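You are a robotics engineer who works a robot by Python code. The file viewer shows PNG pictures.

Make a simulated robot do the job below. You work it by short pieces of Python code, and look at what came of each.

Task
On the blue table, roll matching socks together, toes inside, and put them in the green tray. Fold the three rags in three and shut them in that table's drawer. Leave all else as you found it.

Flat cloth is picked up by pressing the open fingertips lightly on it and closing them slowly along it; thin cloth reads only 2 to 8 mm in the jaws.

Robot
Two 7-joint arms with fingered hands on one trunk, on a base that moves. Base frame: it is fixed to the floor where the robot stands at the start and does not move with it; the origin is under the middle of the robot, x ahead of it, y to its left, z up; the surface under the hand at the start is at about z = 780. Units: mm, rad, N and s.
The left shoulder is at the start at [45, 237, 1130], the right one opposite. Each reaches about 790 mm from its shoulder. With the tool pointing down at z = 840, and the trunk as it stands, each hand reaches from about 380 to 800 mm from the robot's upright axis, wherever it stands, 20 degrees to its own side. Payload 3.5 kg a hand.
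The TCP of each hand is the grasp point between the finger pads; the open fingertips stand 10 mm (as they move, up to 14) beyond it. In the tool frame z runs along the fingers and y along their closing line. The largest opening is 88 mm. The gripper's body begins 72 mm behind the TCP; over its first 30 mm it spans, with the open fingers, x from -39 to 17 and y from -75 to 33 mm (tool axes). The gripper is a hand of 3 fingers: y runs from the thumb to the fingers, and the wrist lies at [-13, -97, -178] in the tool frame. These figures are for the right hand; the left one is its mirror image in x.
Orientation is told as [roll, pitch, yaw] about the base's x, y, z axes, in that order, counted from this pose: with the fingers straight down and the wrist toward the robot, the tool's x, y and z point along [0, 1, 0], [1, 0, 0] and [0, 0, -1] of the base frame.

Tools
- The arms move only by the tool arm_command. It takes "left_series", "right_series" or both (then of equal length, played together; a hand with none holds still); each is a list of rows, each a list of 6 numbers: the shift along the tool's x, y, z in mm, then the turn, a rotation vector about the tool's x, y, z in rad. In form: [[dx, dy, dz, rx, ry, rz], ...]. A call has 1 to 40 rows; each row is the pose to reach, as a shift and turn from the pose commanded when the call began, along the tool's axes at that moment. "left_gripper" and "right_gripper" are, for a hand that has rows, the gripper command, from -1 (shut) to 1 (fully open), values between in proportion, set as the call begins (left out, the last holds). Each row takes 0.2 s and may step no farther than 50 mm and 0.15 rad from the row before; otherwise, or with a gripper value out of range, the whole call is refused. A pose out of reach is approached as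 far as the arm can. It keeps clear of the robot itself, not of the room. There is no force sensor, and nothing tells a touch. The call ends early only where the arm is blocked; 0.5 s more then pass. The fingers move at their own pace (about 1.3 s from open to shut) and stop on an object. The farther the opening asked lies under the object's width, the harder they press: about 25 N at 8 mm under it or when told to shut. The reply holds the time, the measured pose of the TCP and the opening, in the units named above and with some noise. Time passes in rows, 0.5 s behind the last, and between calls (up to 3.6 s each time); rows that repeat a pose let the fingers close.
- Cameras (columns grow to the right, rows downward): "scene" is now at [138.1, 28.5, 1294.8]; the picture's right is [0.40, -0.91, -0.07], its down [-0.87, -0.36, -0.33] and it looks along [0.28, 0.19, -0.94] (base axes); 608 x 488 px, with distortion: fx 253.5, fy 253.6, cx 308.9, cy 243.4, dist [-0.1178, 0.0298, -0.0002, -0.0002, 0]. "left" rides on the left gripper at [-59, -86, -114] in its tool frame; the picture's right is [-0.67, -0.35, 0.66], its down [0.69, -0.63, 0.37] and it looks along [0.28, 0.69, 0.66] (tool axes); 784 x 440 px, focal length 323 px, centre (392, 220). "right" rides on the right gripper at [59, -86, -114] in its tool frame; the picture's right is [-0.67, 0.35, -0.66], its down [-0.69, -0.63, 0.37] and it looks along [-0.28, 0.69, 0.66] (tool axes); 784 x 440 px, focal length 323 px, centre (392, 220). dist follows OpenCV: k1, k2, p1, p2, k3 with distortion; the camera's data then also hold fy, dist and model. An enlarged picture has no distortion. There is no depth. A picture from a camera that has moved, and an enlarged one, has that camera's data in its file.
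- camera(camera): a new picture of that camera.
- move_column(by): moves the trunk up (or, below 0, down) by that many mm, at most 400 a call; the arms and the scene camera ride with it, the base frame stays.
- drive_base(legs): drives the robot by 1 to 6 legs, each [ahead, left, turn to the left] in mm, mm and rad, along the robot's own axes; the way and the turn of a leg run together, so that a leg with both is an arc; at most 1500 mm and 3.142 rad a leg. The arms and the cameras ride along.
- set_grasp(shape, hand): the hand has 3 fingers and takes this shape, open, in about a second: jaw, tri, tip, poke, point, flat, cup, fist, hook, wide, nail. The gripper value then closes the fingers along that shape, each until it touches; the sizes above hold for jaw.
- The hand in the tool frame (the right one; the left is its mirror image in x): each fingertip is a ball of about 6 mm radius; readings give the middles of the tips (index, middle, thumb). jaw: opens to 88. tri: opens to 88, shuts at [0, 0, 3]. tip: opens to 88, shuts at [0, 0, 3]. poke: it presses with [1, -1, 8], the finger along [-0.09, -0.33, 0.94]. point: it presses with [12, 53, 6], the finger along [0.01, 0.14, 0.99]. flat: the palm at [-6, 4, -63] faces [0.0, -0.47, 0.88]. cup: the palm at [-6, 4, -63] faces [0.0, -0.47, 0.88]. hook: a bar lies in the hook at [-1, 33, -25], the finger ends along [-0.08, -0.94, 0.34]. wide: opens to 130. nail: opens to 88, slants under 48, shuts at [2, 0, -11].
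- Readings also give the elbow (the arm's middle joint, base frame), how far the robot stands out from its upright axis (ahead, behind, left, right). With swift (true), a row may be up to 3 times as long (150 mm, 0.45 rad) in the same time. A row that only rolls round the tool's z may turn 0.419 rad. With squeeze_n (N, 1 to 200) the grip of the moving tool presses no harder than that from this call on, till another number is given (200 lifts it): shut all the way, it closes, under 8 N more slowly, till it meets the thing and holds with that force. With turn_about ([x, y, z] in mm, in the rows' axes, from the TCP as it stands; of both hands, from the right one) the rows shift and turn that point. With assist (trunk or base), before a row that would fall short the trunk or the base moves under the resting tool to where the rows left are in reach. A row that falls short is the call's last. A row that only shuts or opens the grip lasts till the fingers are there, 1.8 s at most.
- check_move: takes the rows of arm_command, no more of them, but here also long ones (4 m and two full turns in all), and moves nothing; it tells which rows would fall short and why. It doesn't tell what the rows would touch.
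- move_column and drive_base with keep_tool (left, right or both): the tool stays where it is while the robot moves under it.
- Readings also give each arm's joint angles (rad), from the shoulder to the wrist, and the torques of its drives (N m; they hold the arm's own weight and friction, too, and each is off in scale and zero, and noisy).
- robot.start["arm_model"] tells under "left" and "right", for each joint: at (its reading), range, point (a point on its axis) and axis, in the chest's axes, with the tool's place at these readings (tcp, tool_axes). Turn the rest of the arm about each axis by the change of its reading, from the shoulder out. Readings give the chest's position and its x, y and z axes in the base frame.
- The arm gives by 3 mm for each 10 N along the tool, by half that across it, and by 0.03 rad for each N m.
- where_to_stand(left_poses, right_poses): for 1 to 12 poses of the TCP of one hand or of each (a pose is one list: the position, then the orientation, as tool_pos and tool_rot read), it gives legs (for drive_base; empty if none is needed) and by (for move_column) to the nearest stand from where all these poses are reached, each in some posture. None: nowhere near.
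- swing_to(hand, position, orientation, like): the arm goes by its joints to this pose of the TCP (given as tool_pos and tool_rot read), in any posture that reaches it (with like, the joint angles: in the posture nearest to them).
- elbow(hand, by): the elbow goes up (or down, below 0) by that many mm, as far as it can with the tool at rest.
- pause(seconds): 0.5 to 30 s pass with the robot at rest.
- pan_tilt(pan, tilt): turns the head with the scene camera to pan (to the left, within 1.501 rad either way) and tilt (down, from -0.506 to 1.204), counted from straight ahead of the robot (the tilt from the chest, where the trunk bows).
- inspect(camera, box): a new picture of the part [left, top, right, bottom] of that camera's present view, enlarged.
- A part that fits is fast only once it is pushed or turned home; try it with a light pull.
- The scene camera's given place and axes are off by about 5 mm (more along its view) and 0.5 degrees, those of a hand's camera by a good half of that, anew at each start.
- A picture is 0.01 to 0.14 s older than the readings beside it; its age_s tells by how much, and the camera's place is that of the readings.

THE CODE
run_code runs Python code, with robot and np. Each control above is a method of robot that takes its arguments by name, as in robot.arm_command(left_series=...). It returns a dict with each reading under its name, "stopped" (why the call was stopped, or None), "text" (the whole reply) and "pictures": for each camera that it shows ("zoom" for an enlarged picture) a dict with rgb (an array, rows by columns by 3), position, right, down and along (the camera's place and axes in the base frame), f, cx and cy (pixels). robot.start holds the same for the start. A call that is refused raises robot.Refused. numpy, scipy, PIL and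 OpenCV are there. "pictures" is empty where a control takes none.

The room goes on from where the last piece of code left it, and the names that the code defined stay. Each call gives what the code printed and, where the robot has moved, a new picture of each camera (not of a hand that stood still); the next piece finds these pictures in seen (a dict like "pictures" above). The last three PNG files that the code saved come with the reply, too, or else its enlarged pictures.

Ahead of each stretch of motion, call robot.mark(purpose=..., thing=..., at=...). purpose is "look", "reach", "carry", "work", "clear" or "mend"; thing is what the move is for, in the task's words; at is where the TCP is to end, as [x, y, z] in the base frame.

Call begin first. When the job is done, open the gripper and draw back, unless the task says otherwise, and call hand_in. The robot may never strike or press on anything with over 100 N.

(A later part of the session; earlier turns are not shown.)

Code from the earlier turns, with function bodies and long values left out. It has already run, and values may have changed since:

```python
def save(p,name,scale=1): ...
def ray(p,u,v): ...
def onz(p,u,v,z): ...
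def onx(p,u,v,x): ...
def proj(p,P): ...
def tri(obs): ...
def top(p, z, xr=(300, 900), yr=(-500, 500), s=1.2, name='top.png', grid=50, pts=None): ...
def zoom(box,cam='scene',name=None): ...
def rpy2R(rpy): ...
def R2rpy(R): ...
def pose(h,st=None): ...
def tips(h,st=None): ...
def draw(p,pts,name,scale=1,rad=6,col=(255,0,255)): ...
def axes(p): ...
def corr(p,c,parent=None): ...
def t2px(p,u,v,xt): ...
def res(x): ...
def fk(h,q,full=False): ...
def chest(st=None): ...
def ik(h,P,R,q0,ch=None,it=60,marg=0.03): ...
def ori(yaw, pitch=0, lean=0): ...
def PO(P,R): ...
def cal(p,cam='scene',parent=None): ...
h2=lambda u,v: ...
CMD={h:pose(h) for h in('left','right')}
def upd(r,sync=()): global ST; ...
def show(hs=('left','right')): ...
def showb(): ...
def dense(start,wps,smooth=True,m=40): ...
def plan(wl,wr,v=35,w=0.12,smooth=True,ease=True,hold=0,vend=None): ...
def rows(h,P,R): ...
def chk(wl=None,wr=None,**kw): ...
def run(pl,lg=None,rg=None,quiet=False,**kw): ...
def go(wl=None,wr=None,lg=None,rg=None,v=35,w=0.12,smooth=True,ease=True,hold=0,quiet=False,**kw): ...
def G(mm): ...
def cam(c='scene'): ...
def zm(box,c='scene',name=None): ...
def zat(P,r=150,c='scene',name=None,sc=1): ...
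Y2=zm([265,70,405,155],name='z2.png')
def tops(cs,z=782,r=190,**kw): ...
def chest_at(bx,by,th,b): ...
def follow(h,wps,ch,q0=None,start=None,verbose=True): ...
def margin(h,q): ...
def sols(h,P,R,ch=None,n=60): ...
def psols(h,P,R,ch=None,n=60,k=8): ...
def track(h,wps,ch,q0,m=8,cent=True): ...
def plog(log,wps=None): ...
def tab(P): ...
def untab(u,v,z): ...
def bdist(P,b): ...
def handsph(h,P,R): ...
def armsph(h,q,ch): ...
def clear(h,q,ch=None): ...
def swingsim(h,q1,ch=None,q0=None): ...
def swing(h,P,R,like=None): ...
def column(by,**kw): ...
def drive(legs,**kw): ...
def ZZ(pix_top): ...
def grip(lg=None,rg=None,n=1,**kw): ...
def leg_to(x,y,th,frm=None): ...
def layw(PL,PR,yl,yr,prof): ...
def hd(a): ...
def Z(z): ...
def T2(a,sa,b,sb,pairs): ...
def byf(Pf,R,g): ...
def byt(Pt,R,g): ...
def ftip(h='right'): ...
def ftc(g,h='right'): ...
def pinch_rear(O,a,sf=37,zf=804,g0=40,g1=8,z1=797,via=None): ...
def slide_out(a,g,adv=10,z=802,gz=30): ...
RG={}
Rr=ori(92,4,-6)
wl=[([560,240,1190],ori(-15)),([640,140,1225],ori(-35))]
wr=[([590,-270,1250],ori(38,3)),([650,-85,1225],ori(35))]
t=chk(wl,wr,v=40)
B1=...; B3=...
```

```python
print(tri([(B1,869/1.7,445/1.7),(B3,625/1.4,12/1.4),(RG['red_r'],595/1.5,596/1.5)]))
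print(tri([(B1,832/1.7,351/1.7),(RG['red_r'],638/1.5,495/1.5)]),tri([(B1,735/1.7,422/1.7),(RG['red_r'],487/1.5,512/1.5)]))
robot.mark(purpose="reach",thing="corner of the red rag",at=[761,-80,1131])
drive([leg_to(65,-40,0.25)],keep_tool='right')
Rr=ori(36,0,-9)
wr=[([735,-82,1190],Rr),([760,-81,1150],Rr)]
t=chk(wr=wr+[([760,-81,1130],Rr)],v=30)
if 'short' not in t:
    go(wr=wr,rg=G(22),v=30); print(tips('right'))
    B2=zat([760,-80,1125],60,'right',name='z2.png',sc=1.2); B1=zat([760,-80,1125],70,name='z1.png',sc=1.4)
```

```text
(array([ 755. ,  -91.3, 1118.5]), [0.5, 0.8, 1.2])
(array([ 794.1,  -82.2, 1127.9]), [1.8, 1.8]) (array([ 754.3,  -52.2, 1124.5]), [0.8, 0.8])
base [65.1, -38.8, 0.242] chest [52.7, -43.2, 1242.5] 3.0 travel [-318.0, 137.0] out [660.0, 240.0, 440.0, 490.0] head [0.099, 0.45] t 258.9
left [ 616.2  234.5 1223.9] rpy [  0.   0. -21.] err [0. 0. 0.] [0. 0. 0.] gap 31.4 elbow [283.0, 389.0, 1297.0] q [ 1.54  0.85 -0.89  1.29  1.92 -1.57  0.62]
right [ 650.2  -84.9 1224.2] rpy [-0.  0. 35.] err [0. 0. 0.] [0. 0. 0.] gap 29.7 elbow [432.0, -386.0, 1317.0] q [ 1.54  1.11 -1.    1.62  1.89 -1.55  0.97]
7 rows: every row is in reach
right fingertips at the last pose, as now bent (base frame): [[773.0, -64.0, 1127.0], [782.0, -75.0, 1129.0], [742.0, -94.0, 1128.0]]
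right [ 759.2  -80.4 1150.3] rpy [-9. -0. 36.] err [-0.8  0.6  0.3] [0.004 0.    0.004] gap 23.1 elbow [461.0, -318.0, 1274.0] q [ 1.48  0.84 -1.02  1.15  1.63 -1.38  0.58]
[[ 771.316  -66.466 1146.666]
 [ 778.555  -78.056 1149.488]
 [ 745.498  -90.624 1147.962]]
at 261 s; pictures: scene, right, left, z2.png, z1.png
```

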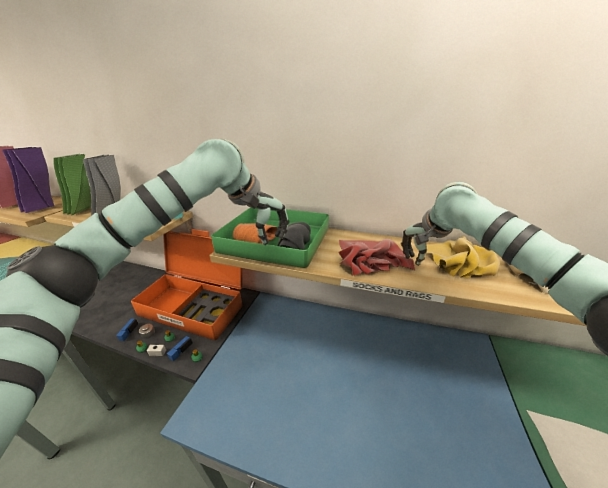

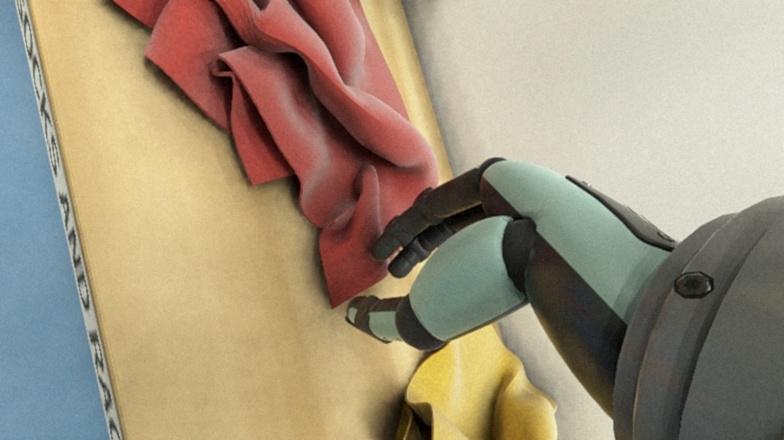

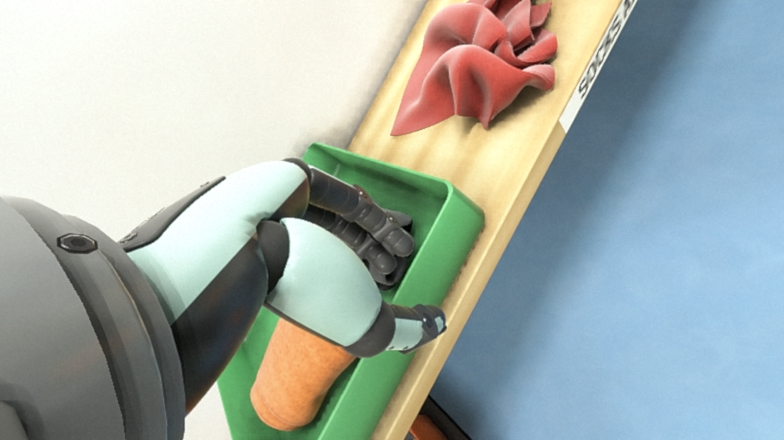

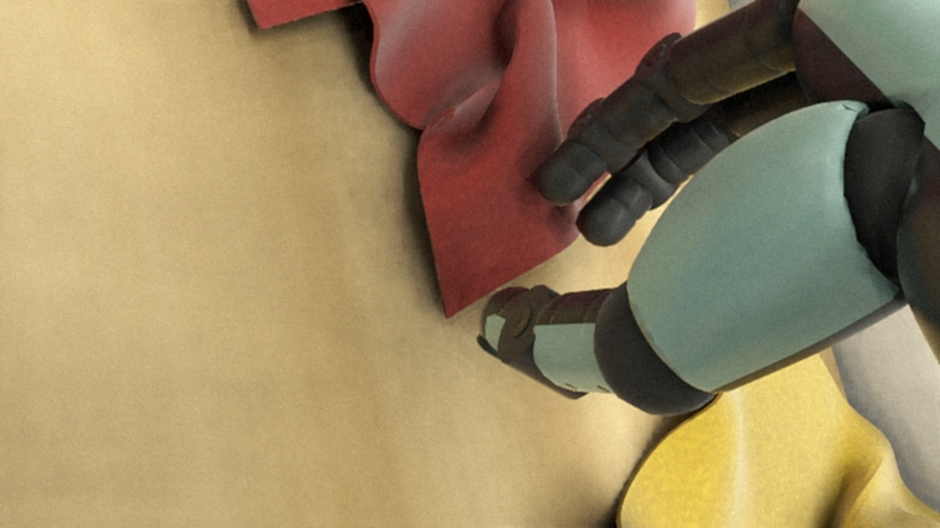

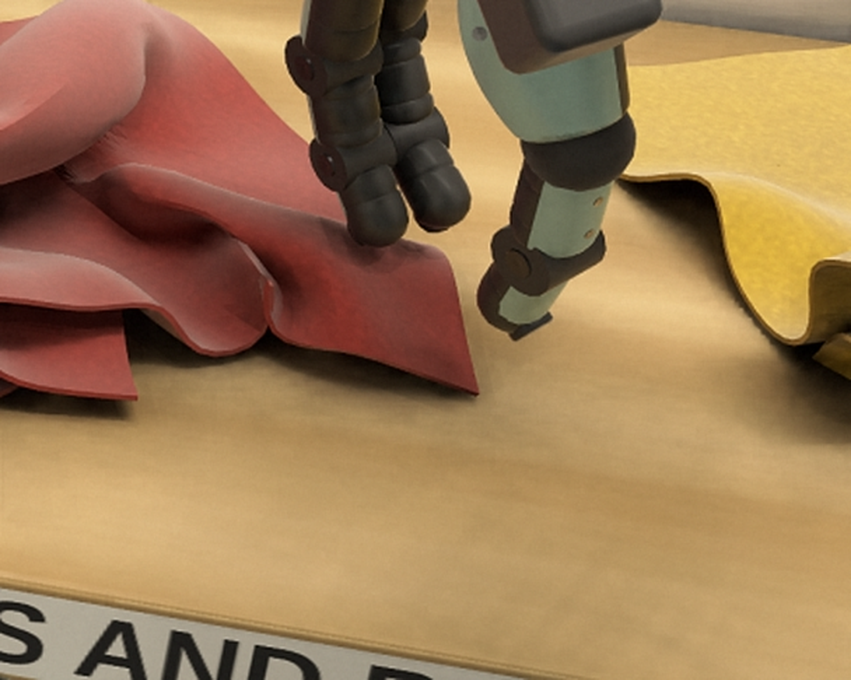

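```python
C,e=tri([(B1,478/1.4,394/1.4),(B2,449/1.2,317/1.2)]); print(C,e)
Rr=ori(42,0,-8); P=C+hd(42)*19; P[2]=1128
robot.mark(purpose="work",thing="pinch the corner of the red rag",at=list(P))
go(wr=[(P+Z(10),Rr),(P,Rr)],v=10); print(tips('right'))
go(wr=[(P,Rr)],rg=-1,hold=4,squeeze_n=7.5); print(tips('right'))
B2=zat([765,-78,1125],60,'right',name='z1.png',sc=1.2)
robot.mark(purpose="carry",thing="red rag",at=[740,-80,1180])
go(wr=[(P+[-3,0,20],Rr),([740,-82,1180],Rr)],v=16,squeeze_n=20)
B1=zat([750,-40,1150],110,name='z2.png',sc=1.4)
```

```text
[ 757.6  -91.2 1116.3] [1.1, 1.1]
right [ 770.9  -77.7 1131.5] rpy [-8. -0. 42.] err [-0.8  0.8  3.5] [-0.001 -0.004 -0.005] gap 23.4 elbow [463.0, -307.0, 1260.0] q [ 1.44  0.79 -0.99  1.03  1.66 -1.32  0.38]
[[ 781.6    -62.636 1127.929]
 [ 789.936  -73.503 1130.6  ]
 [ 758.226  -89.17  1129.144]]
right [ 770.2  -77.2 1131.9] rpy [-8. -0. 42.] err [-1.5  1.3  3.9] [-0.001 -0.004 -0.005] gap 0.0 elbow [463.0, -307.0, 1260.0] q [ 1.44  0.79 -0.99  1.03  1.66 -1.32  0.38]
[[ 767.323  -72.911 1128.841]
 [ 776.062  -84.52  1129.307]
 [ 767.576  -81.609 1128.173]]
right [ 739.1  -81.8 1180.3] rpy [-8.  0. 42.] err [-0.9  0.2  0.3] [-0.002  0.001  0.004] gap 0.0 elbow [457.0, -332.0, 1284.0] q [ 1.49  0.89 -0.97  1.22  1.74 -1.45  0.52]
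at 266 s; pictures: scene, right, z1.png, z2.png
```

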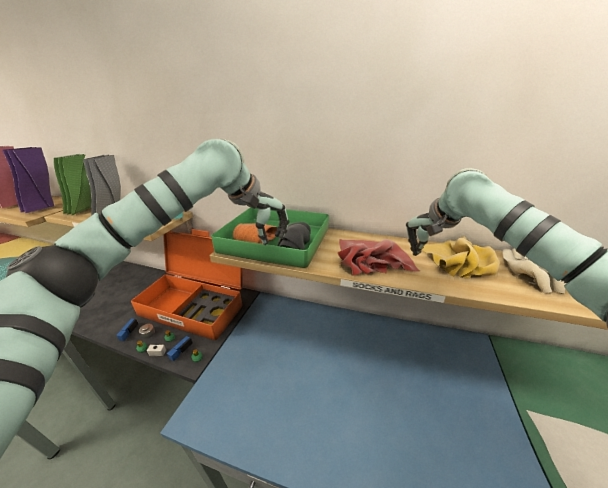

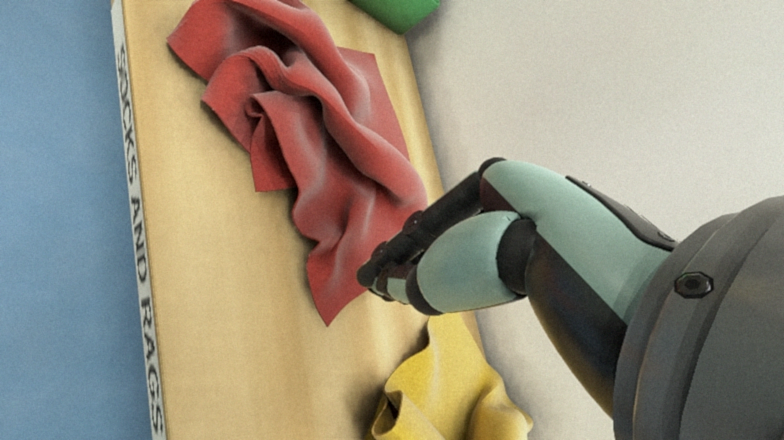

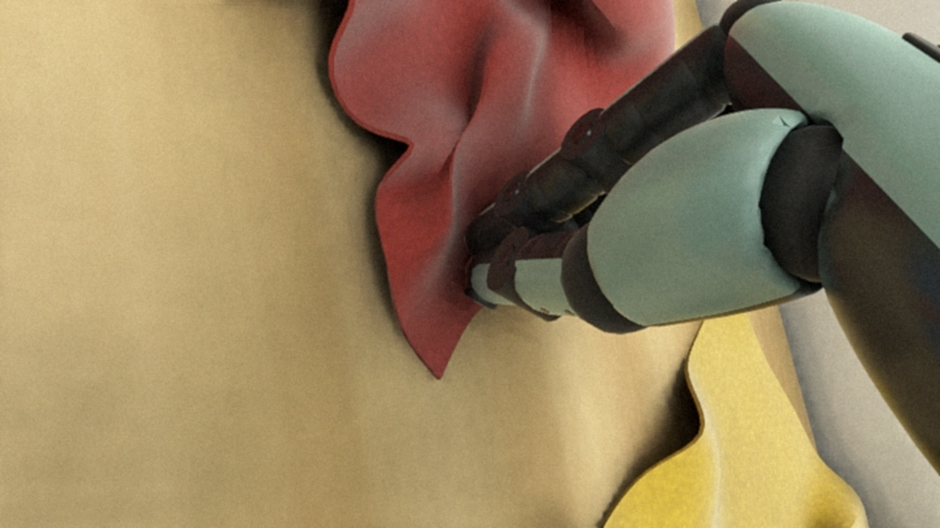

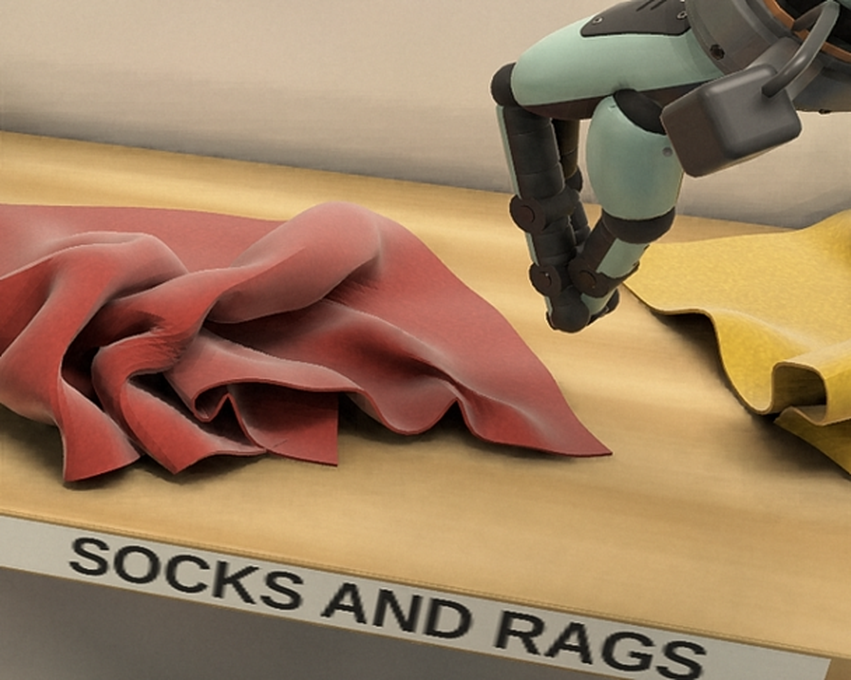

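```python
B2=zat([755,-90,1122],70,'right',name='z1.png',sc=1.2); B1=zat([755,-90,1122],70,name='z2.png',sc=1.4)
top([B1],1122,xr=(690,850),yr=(-150,10),s=5,grid=10,name='t1.png')
```

```text
at 268 s; pictures: z1.png, z2.png, t1.png
```

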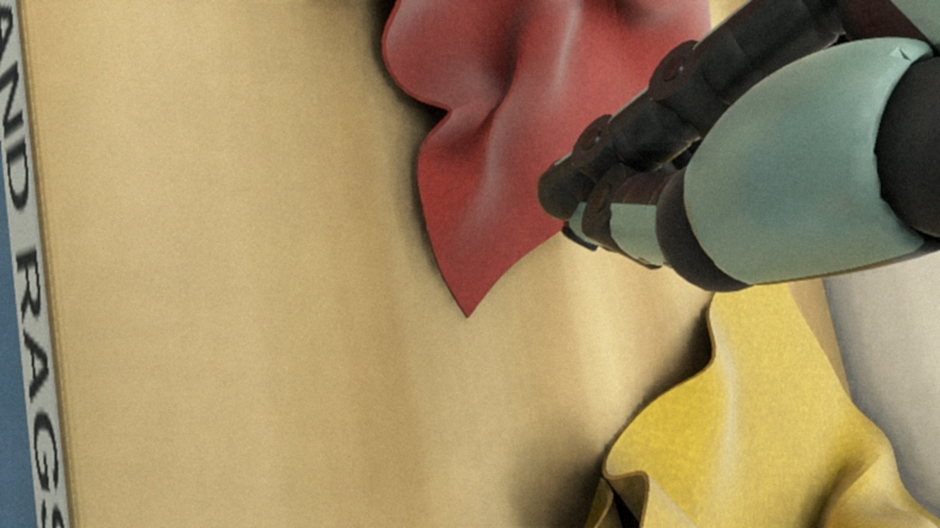

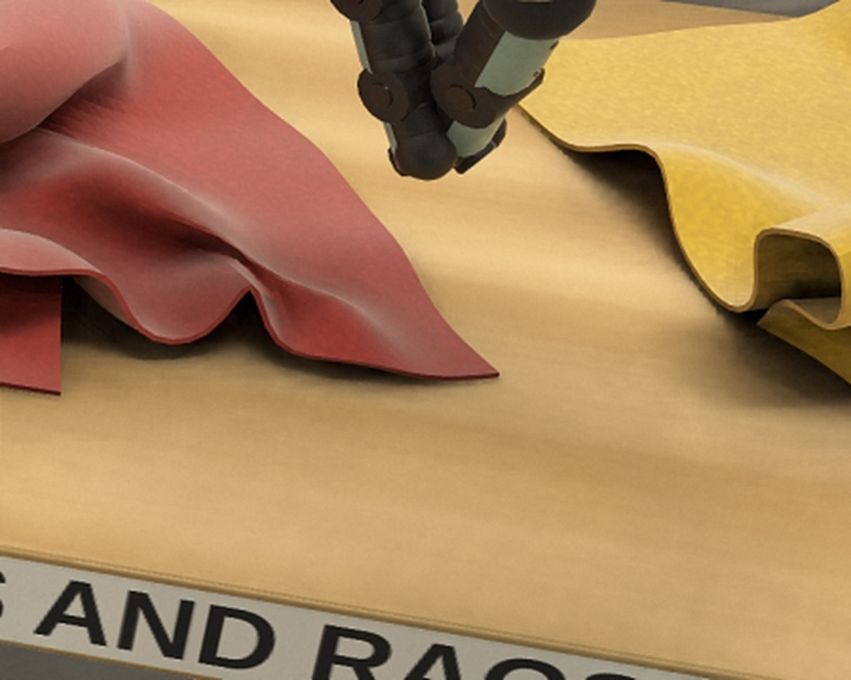

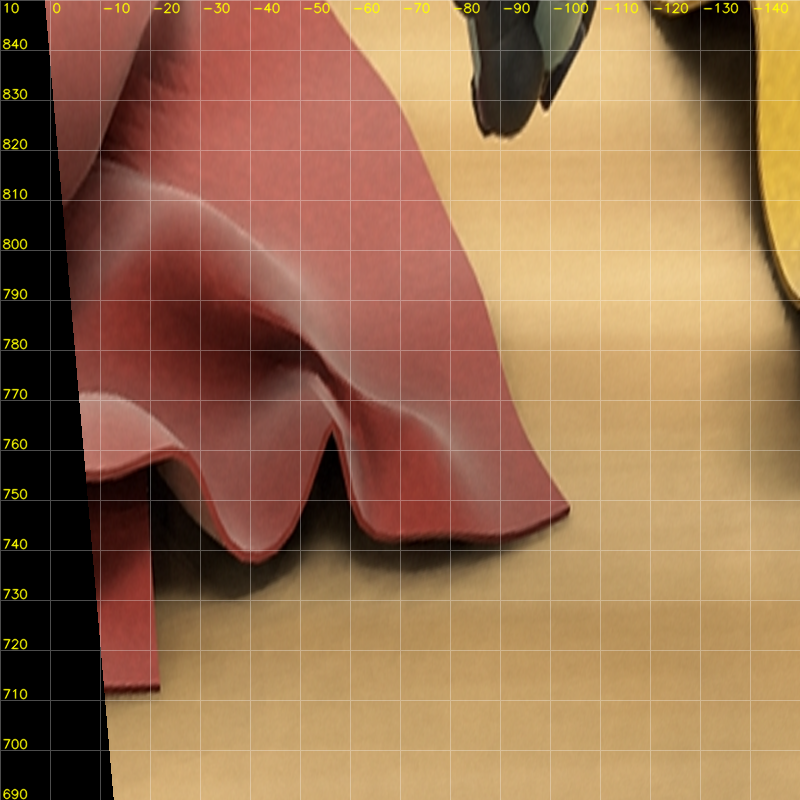

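```python
C,e=tri([(B1,498/1.4,375/1.4),(B2,467/1.2,317/1.2)]); print(C,e)
Rr=ori(52,4.5,-3); P=np.array([749.,-104,0])+hd(56)*34+Z(1126.5)
wr=[(P+Z(25),Rr),(P,Rr)]
t=chk(wr=wr,v=12)
if 'short' not in t:
    robot.mark(purpose="mend",thing="pinch the corner of the red rag again",at=list(P))
    go(wr=wr,rg=G(27),v=12); print(tips('right'))
    B2=zat([765,-78,1125],60,'right',name='z1.png',sc=1.2)
    go(wr=[(P,Rr)],rg=-1,hold=4,squeeze_n=7.5); print(tips('right'))
    B2=zat([765,-78,1125],60,'right',name='z2.png',sc=1.2); B1=zat([765,-78,1125],60,name='z3.png',sc=1.2)
```

```text
[ 754.  -103.6 1118.1] [1.1, 1.1]
7 rows: every row is in reach
right fingertips at the last pose, as now bent (base frame): [[763.0, -73.0, 1125.0], [776.0, -78.0, 1124.0], [769.0, -75.0, 1126.0]]
right [ 765.3  -75.7 1132.3] rpy [-3. -5. 52.] err [-2.7  0.1  5.8] [-0.    -0.002  0.004] gap 28.1 elbow [461.0, -316.0, 1243.0] q [ 1.37  0.79 -0.84  0.99  1.82 -1.29  0.07]
[[ 772.577  -58.108 1130.675]
 [ 784.561  -66.119 1131.429]
 [ 755.076  -91.307 1129.095]]
right [ 765.9  -76.1 1132.3] rpy [-3. -5. 52.] err [-2.1 -0.3  5.8] [-0.    -0.002  0.003] gap 0.0 elbow [461.0, -315.0, 1244.0] q [ 1.37  0.79 -0.85  0.98  1.82 -1.29  0.07]
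[[ 763.447  -70.844 1127.712]
 [ 773.537  -83.248 1128.565]
 [ 761.528  -83.106 1129.684]]
at 274 s; pictures: scene, right, z1.png, z2.png, z3.png
```

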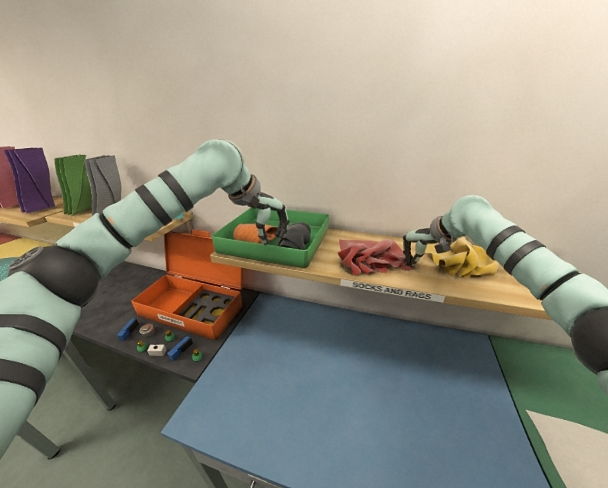

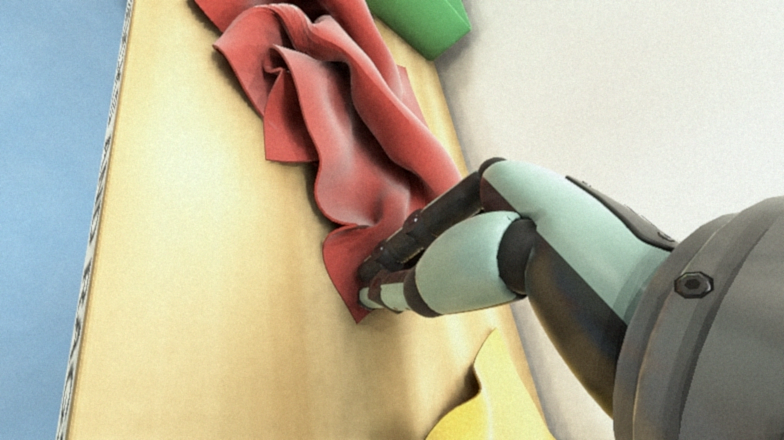

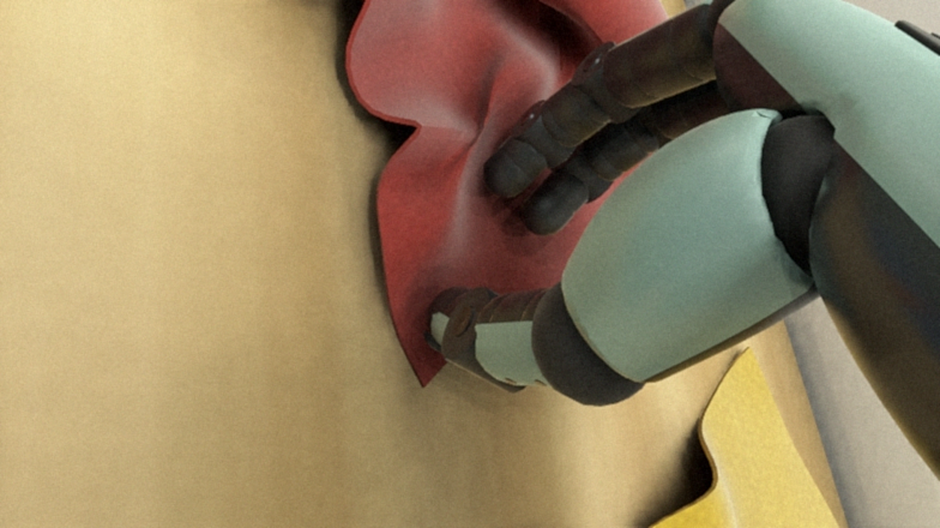

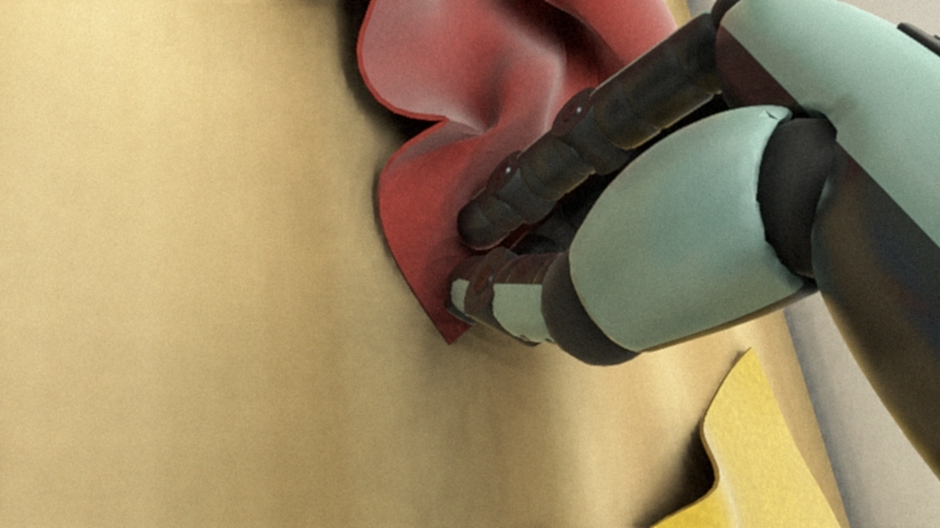

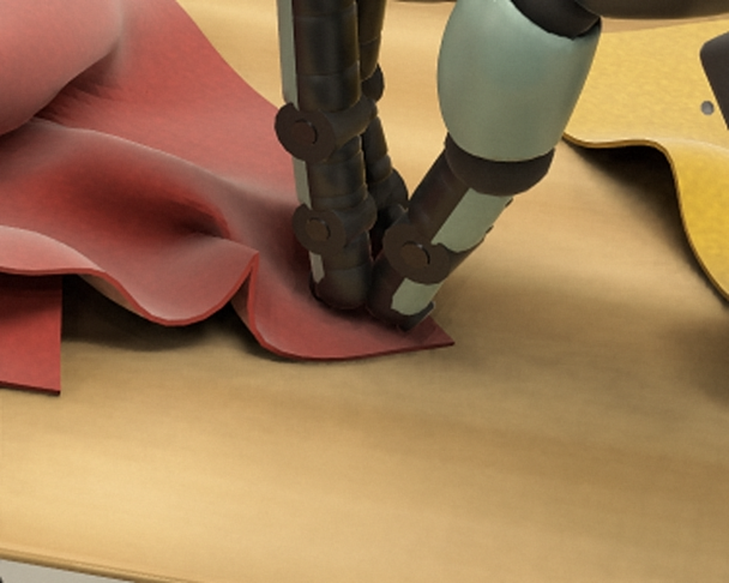

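```python
print(tri([(B1,453/1.2,344/1.2),(B2,450/1.2,343/1.2)]),tri([(B1,255/1.2,255/1.2),(B2,445/1.2,121/1.2)]))
Rr=ori(55,2,-3); g=52
Pt=np.array([759.,-85,1128.5]); P=byt(Pt,Rr,g)[0]; P[2]=1128
wr=[(CMD['right'][0]+[-2,0,30],Rr),(P+Z(28),Rr),(P,Rr)]
t=chk(wr=wr,v=12)
if 'short' not in t:
    robot.mark(purpose="mend",thing="pinch the corner of the red rag again",at=list(P))
    go(wr=[(CMD['right'][0]+[-1,0,16],None)],v=10,quiet=True)
    go(wr=[(P+Z(28),Rr),(P,Rr)],rg=G(g),v=12); print(tips('right'))
    B2=zat([770,-70,1125],70,'right',name='z1.png',sc=1.2)
    go(wr=[(P,Rr)],rg=-1,hold=5,squeeze_n=7.5); print(tips('right'))
    B2=zat([770,-70,1125],70,'right',name='z2.png',sc=1.2); B1=zat([770,-70,1125],70,name='z3.png',sc=1.2)
```

```text
(array([ 760.8,  -94.3, 1119.4]), [1.0, 1.0]) (array([ 746.6,  -53.8, 1140.7]), [1.0, 1.0])
8 rows: every row is in reach
right fingertips at the last pose, as now bent (base frame): [[772.0, -54.0, 1125.0], [783.0, -64.0, 1126.0], [776.0, -61.0, 1127.0]]
right [ 776.5  -57.1 1131.5] rpy [-3. -2. 55.] err [-1.   1.3  3.5] [-0.005 -0.001  0.   ] gap 50.2 elbow [466.9, -274.0, 1253.0] q [ 1.45  0.67 -0.84  0.76  1.85 -1.36 -0.04]
[[ 790.805  -27.913 1128.01 ]
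 [ 803.713  -36.37  1129.79 ]
 [ 758.891  -84.746 1129.359]]
right [ 776.5  -57.6 1132. ] rpy [-3. -2. 55.] err [-1.   0.8  4. ] [-0.005 -0.001  0.   ] gap 11.6 elbow [467.0, -273.0, 1254.0] q [ 1.45  0.67 -0.84  0.76  1.85 -1.36 -0.04]
[[ 776.129  -49.126 1127.611]
 [ 788.104  -58.844 1128.339]
 [ 765.024  -75.703 1128.883]]
at 279 s; pictures: scene, right, z1.png, z2.png, z3.png
```

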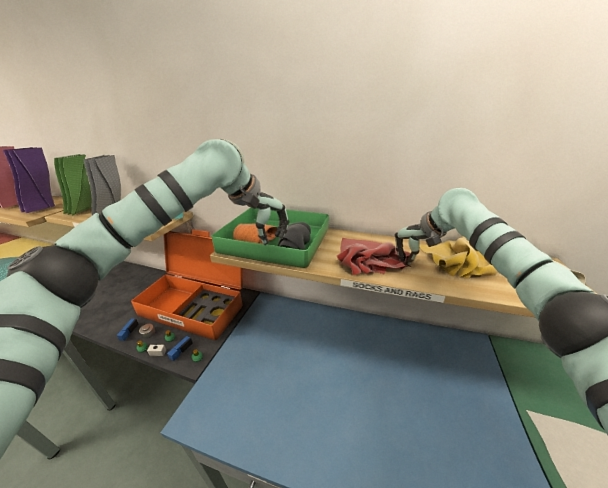

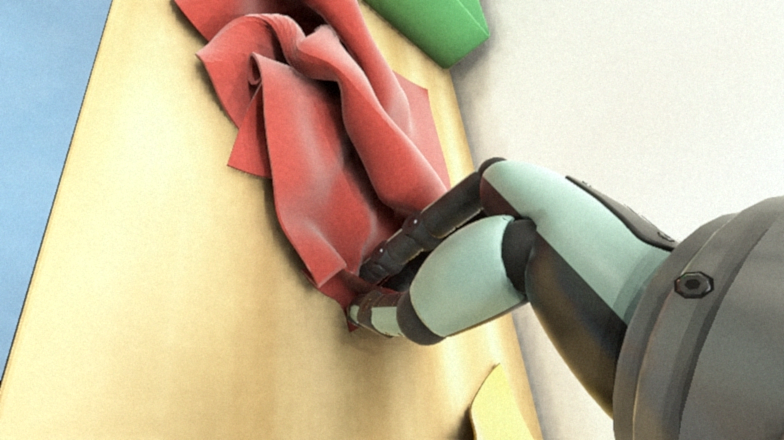

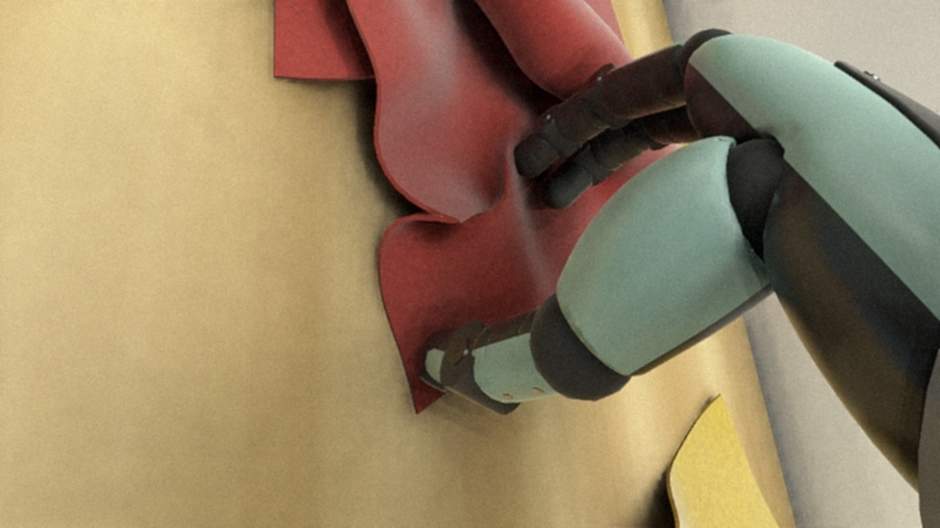

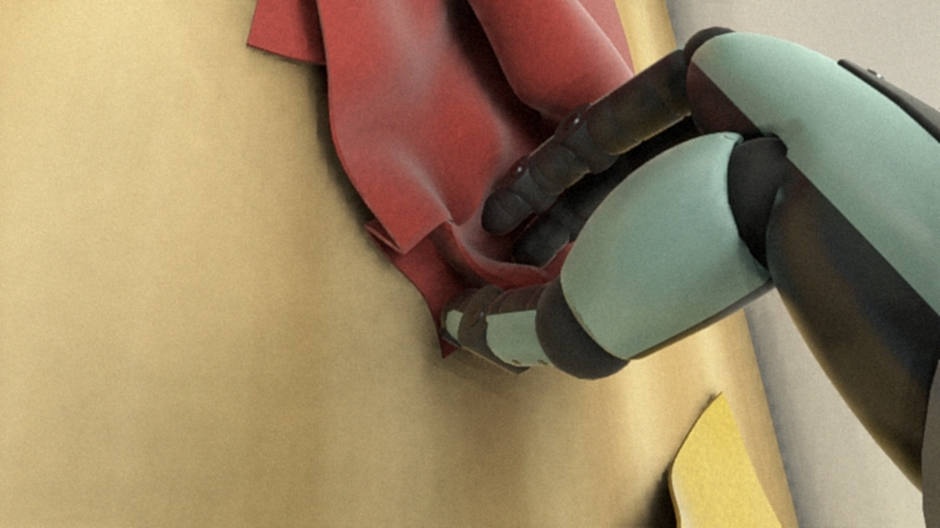

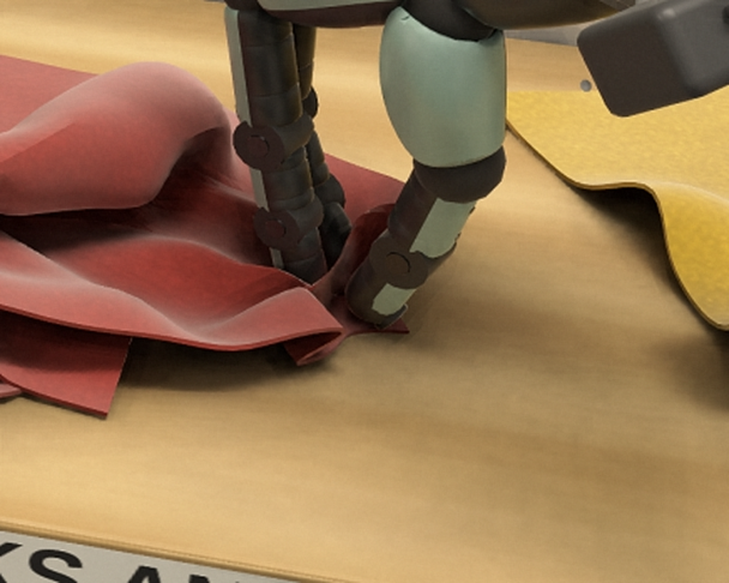

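```python
P,Rr=CMD['right']
go(wr=[(P+Z(2),Rr)],rg=-1,hold=3,squeeze_n=20); print(tips('right'))
robot.mark(purpose="carry",thing="red rag",at=[745,-70,1190])
go(wr=[(P+[-3,0,22],Rr),([745,-70,1190],Rr)],v=16)
B1=zat([750,-40,1150],110,name='z2.png',sc=1.4)
```

```text
right [ 777.   -57.2 1132.3] rpy [-3. -2. 55.] err [-0.5  1.2  2.3] [-0.004 -0.002  0.001] gap 0.0 elbow [467.0, -274.0, 1254.0] q [ 1.45  0.67 -0.84  0.77  1.85 -1.36 -0.04]
[[ 771.681  -55.737 1130.344]
 [ 783.499  -63.422 1129.145]
 [ 772.155  -65.878 1128.822]]
right [ 744.7  -69.6 1190.7] rpy [-3. -2. 55.] err [-0.3  0.4  0.7] [-0.002 -0.003  0.   ] gap 0.0 elbow [461.0, -315.0, 1280.0] q [ 1.49  0.83 -0.88  1.02  1.94 -1.45  0.16]
at 282 s; pictures: scene, right, z2.png
```

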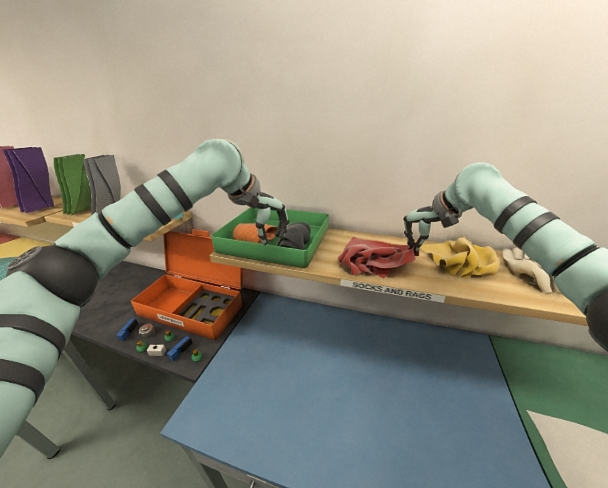

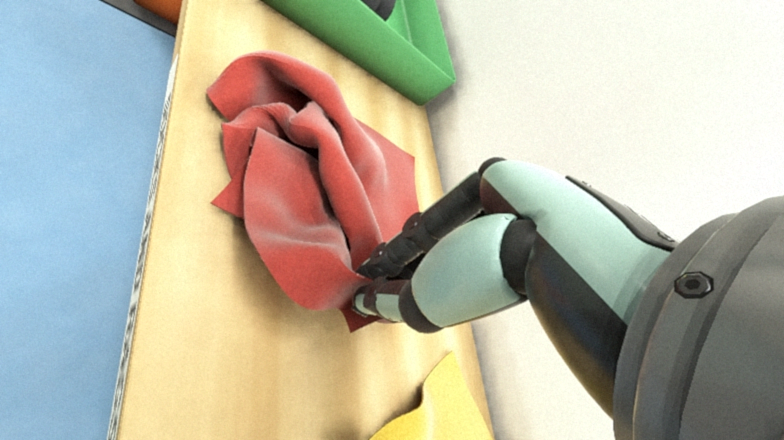

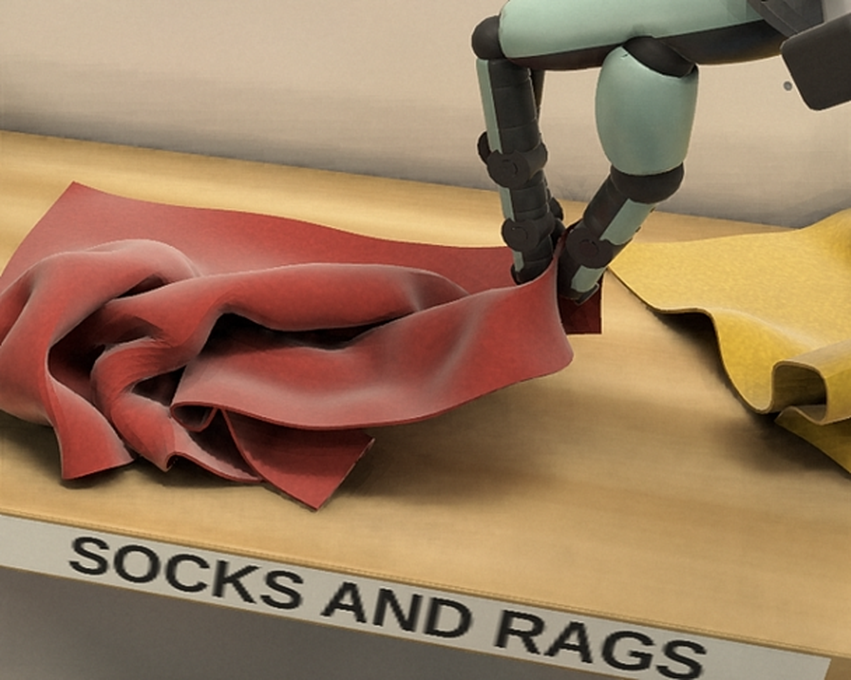

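```python
robot.mark(purpose="carry",thing="red rag",at=[500,-90,1300])
go(wr=[([670,-50,1290],ori(55,3)),([570,-30,1320],ori(55,5))],v=32)
drive([leg_to(0,0,0.0)])
upd(robot.pan_tilt(pan=0.0,tilt=0.75))
P=pose('right')[0]
B1=zat(P-Z(200),260,name='z1.png',sc=1.7)
```

```text
right [ 568.6  -29.3 1320.9] rpy [ 0. -5. 55.] err [-1.4  0.7  0.9] [-0.001  0.001 -0.002] gap 0.0 elbow [430.0, -368.0, 1354.0] q [ 1.7   1.08 -0.88  1.68  2.14 -1.62  0.84]
base [-2.9, 0.4, 0.002] chest [-13.0, -2.1, 1242.3] 3.1 travel [-318.0, 137.0] out [660.0, 260.0, 440.0, 480.0] head [0.099, 0.45] t 286.1
left [ 601.3  130.7 1224.2] rpy [  0.  -0. -35.] err [0. 0. 0.] [0. 0. 0.] gap 31.4 elbow [316.0, 360.0, 1296.0] q [ 1.54  0.85 -0.89  1.29  1.92 -1.57  0.62]
right [ 491.8 -113.9 1320.9] rpy [-0. -5. 41.] err [0. 0. 0.] [0. 0. 0.] gap 0.0 elbow [276.0, -409.0, 1353.0] q [ 1.7   1.08 -0.88  1.68  2.14 -1.62  0.84]
at 287 s; pictures: scene, right, left, z1.png
```

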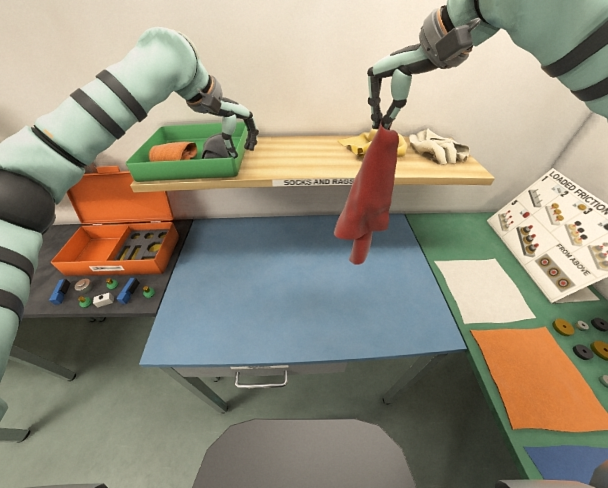

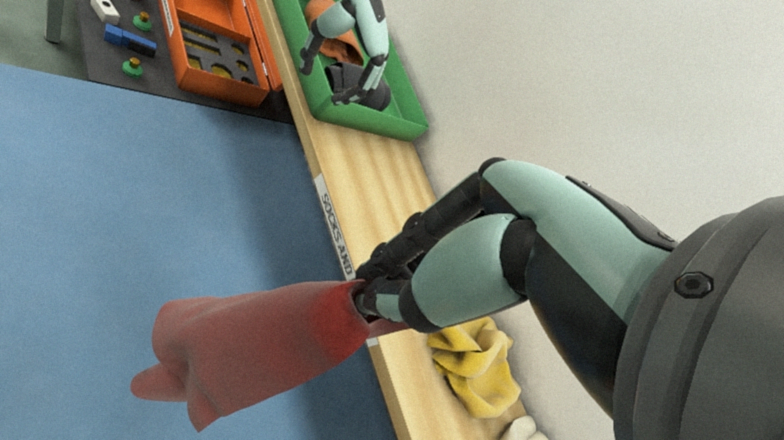

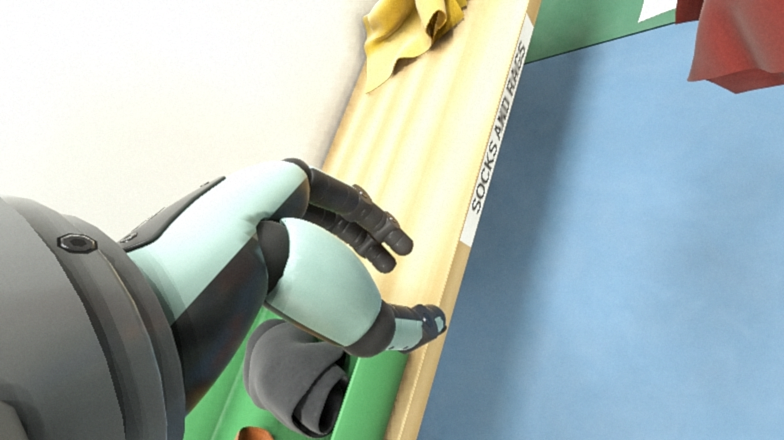

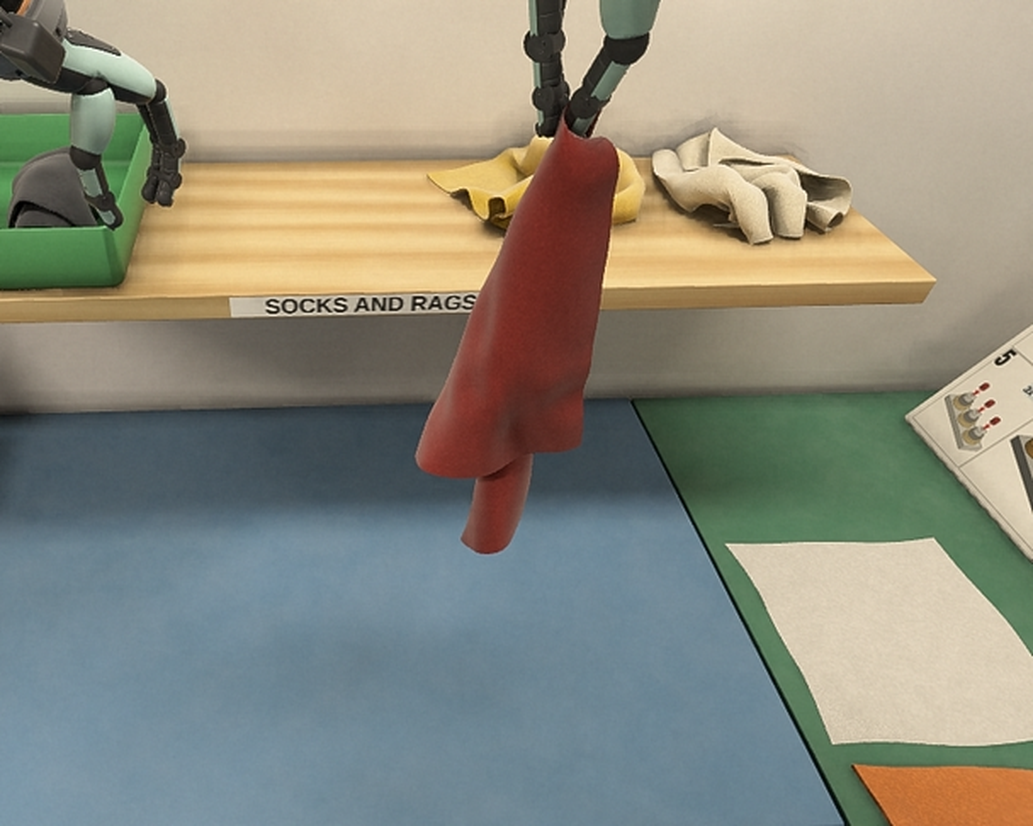

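```python
wl=[([520,110,1170],ori(-52,14)),([480,70,1075],ori(-68,28))]
t=chk(wl,v=38,w=.14)
if 'short' not in t:
    robot.mark(purpose="reach",thing="second corner of the red rag",at=list(wl[-1][0]))
    go(wl,lg=G(50),v=38,w=.14)
    B3=zat([490,-110,1060],170,'left',name='z1.png',sc=1.5); B1=zat([490,-110,1040],140,name='z2.png',sc=1.5); B2=zat([490,-110,1040],130,'right',name='z3.png',sc=1.3)
```

```text
7 rows: every row is in reach
left fingertips at the last pose, as now bent (base frame): [[483.0, 49.0, 1082.0], [496.0, 55.0, 1082.0], [473.0, 87.0, 1063.0]]
left [ 480.3   69.2 1074.9] rpy [ -0. -28. -68.] err [ 0.3 -0.8 -0.1] [0.004 0.005 0.   ] gap 48.5 elbow [232.0, 430.0, 1119.0] q [ 0.78  0.88 -0.61  1.89  1.79 -0.91 -0.16]
at 293 s; pictures: scene, left, z1.png, z2.png, z3.png
```

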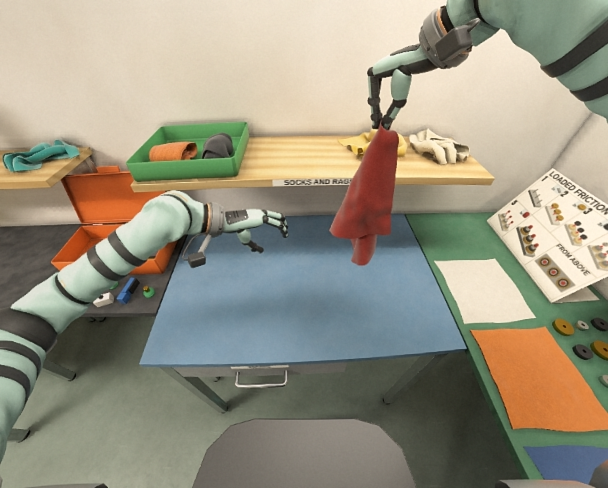

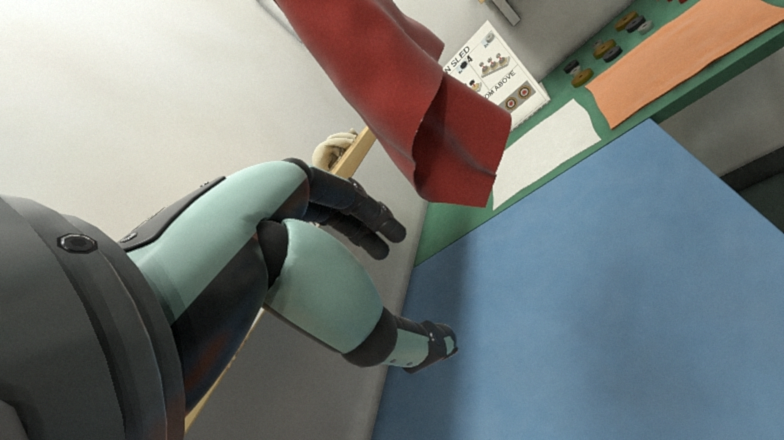

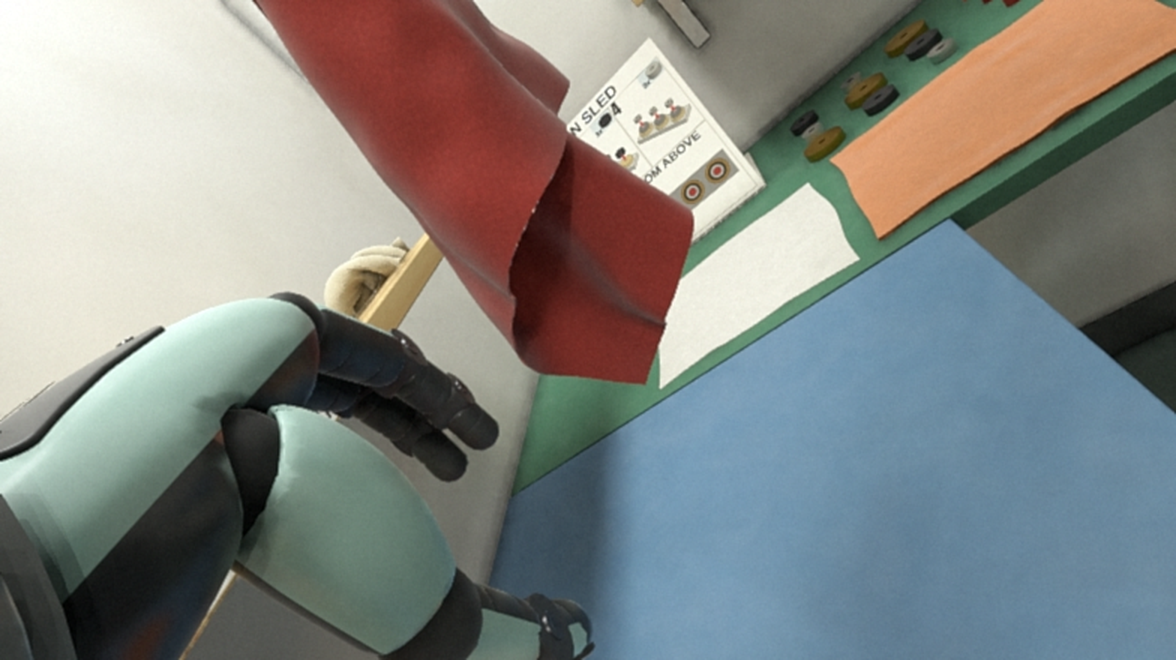

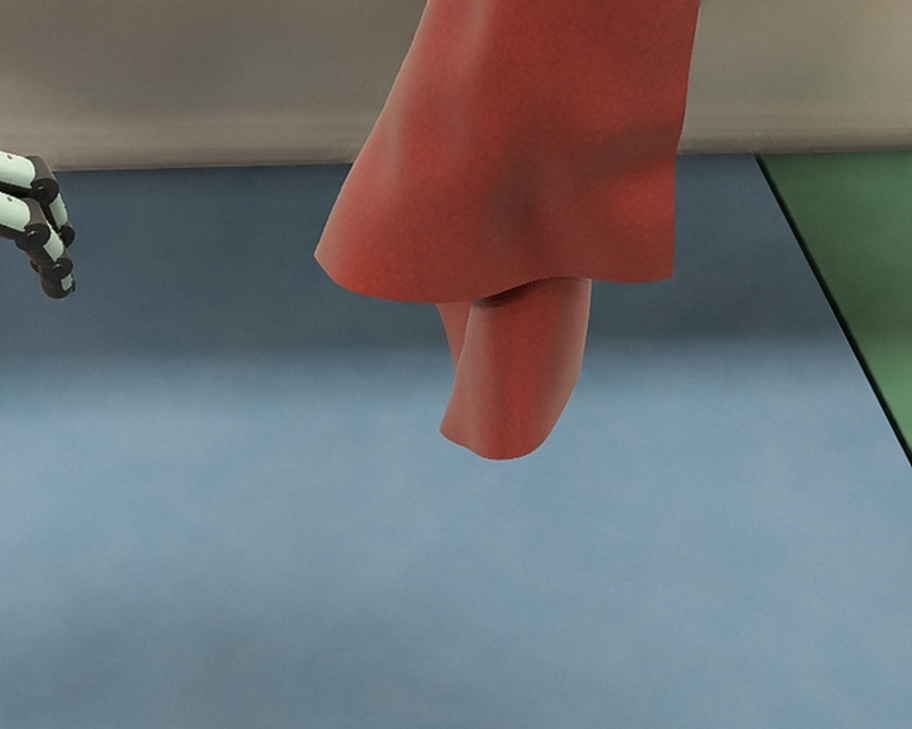

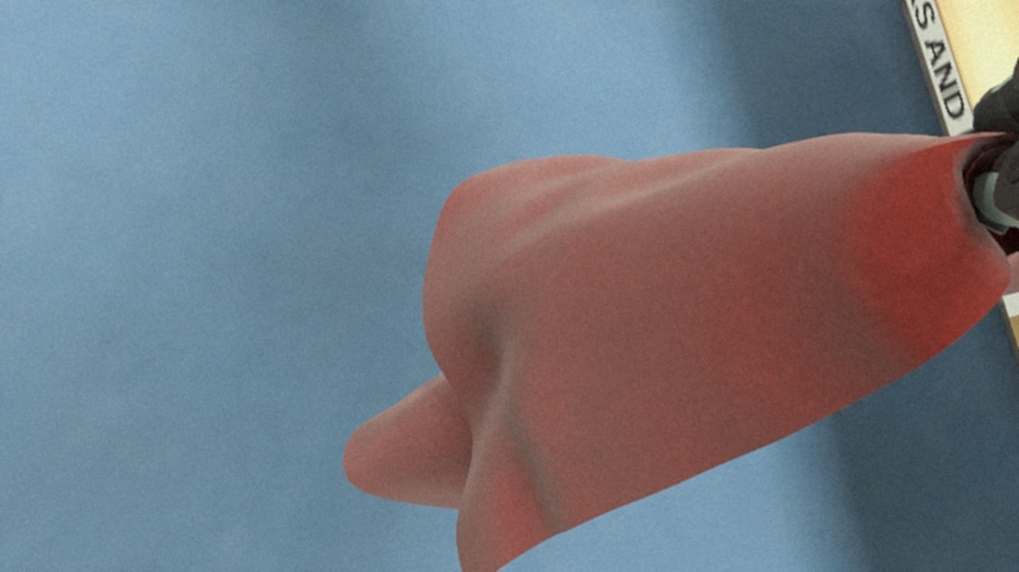

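```python
for k in range(3):
    q=cam(); im=np.asarray(q['rgb']).astype(int); m=(im[...,0]>1.6*im[...,1])&(im[...,0]>70); m[:200]=0; m[300:]=0; m[:,:300]=0; m[:,430:]=0
    ys,xs=np.nonzero(m); print(xs.min(),xs.max(),ys.max(),xs.mean().round(2))
B3=zm([300,0,620,260],'left'); save(B3,'z1.png',1.5); B1=zat([490,-110,1040],140,name='z2.png',sc=1.5); B2=cam('right'); save(B2,'z3.png',1.5)
```

```text
332 391 264 363.21
332 391 264 363.21
332 391 264 363.16
at 293 s; pictures: z1.png, z2.png, z3.png
```

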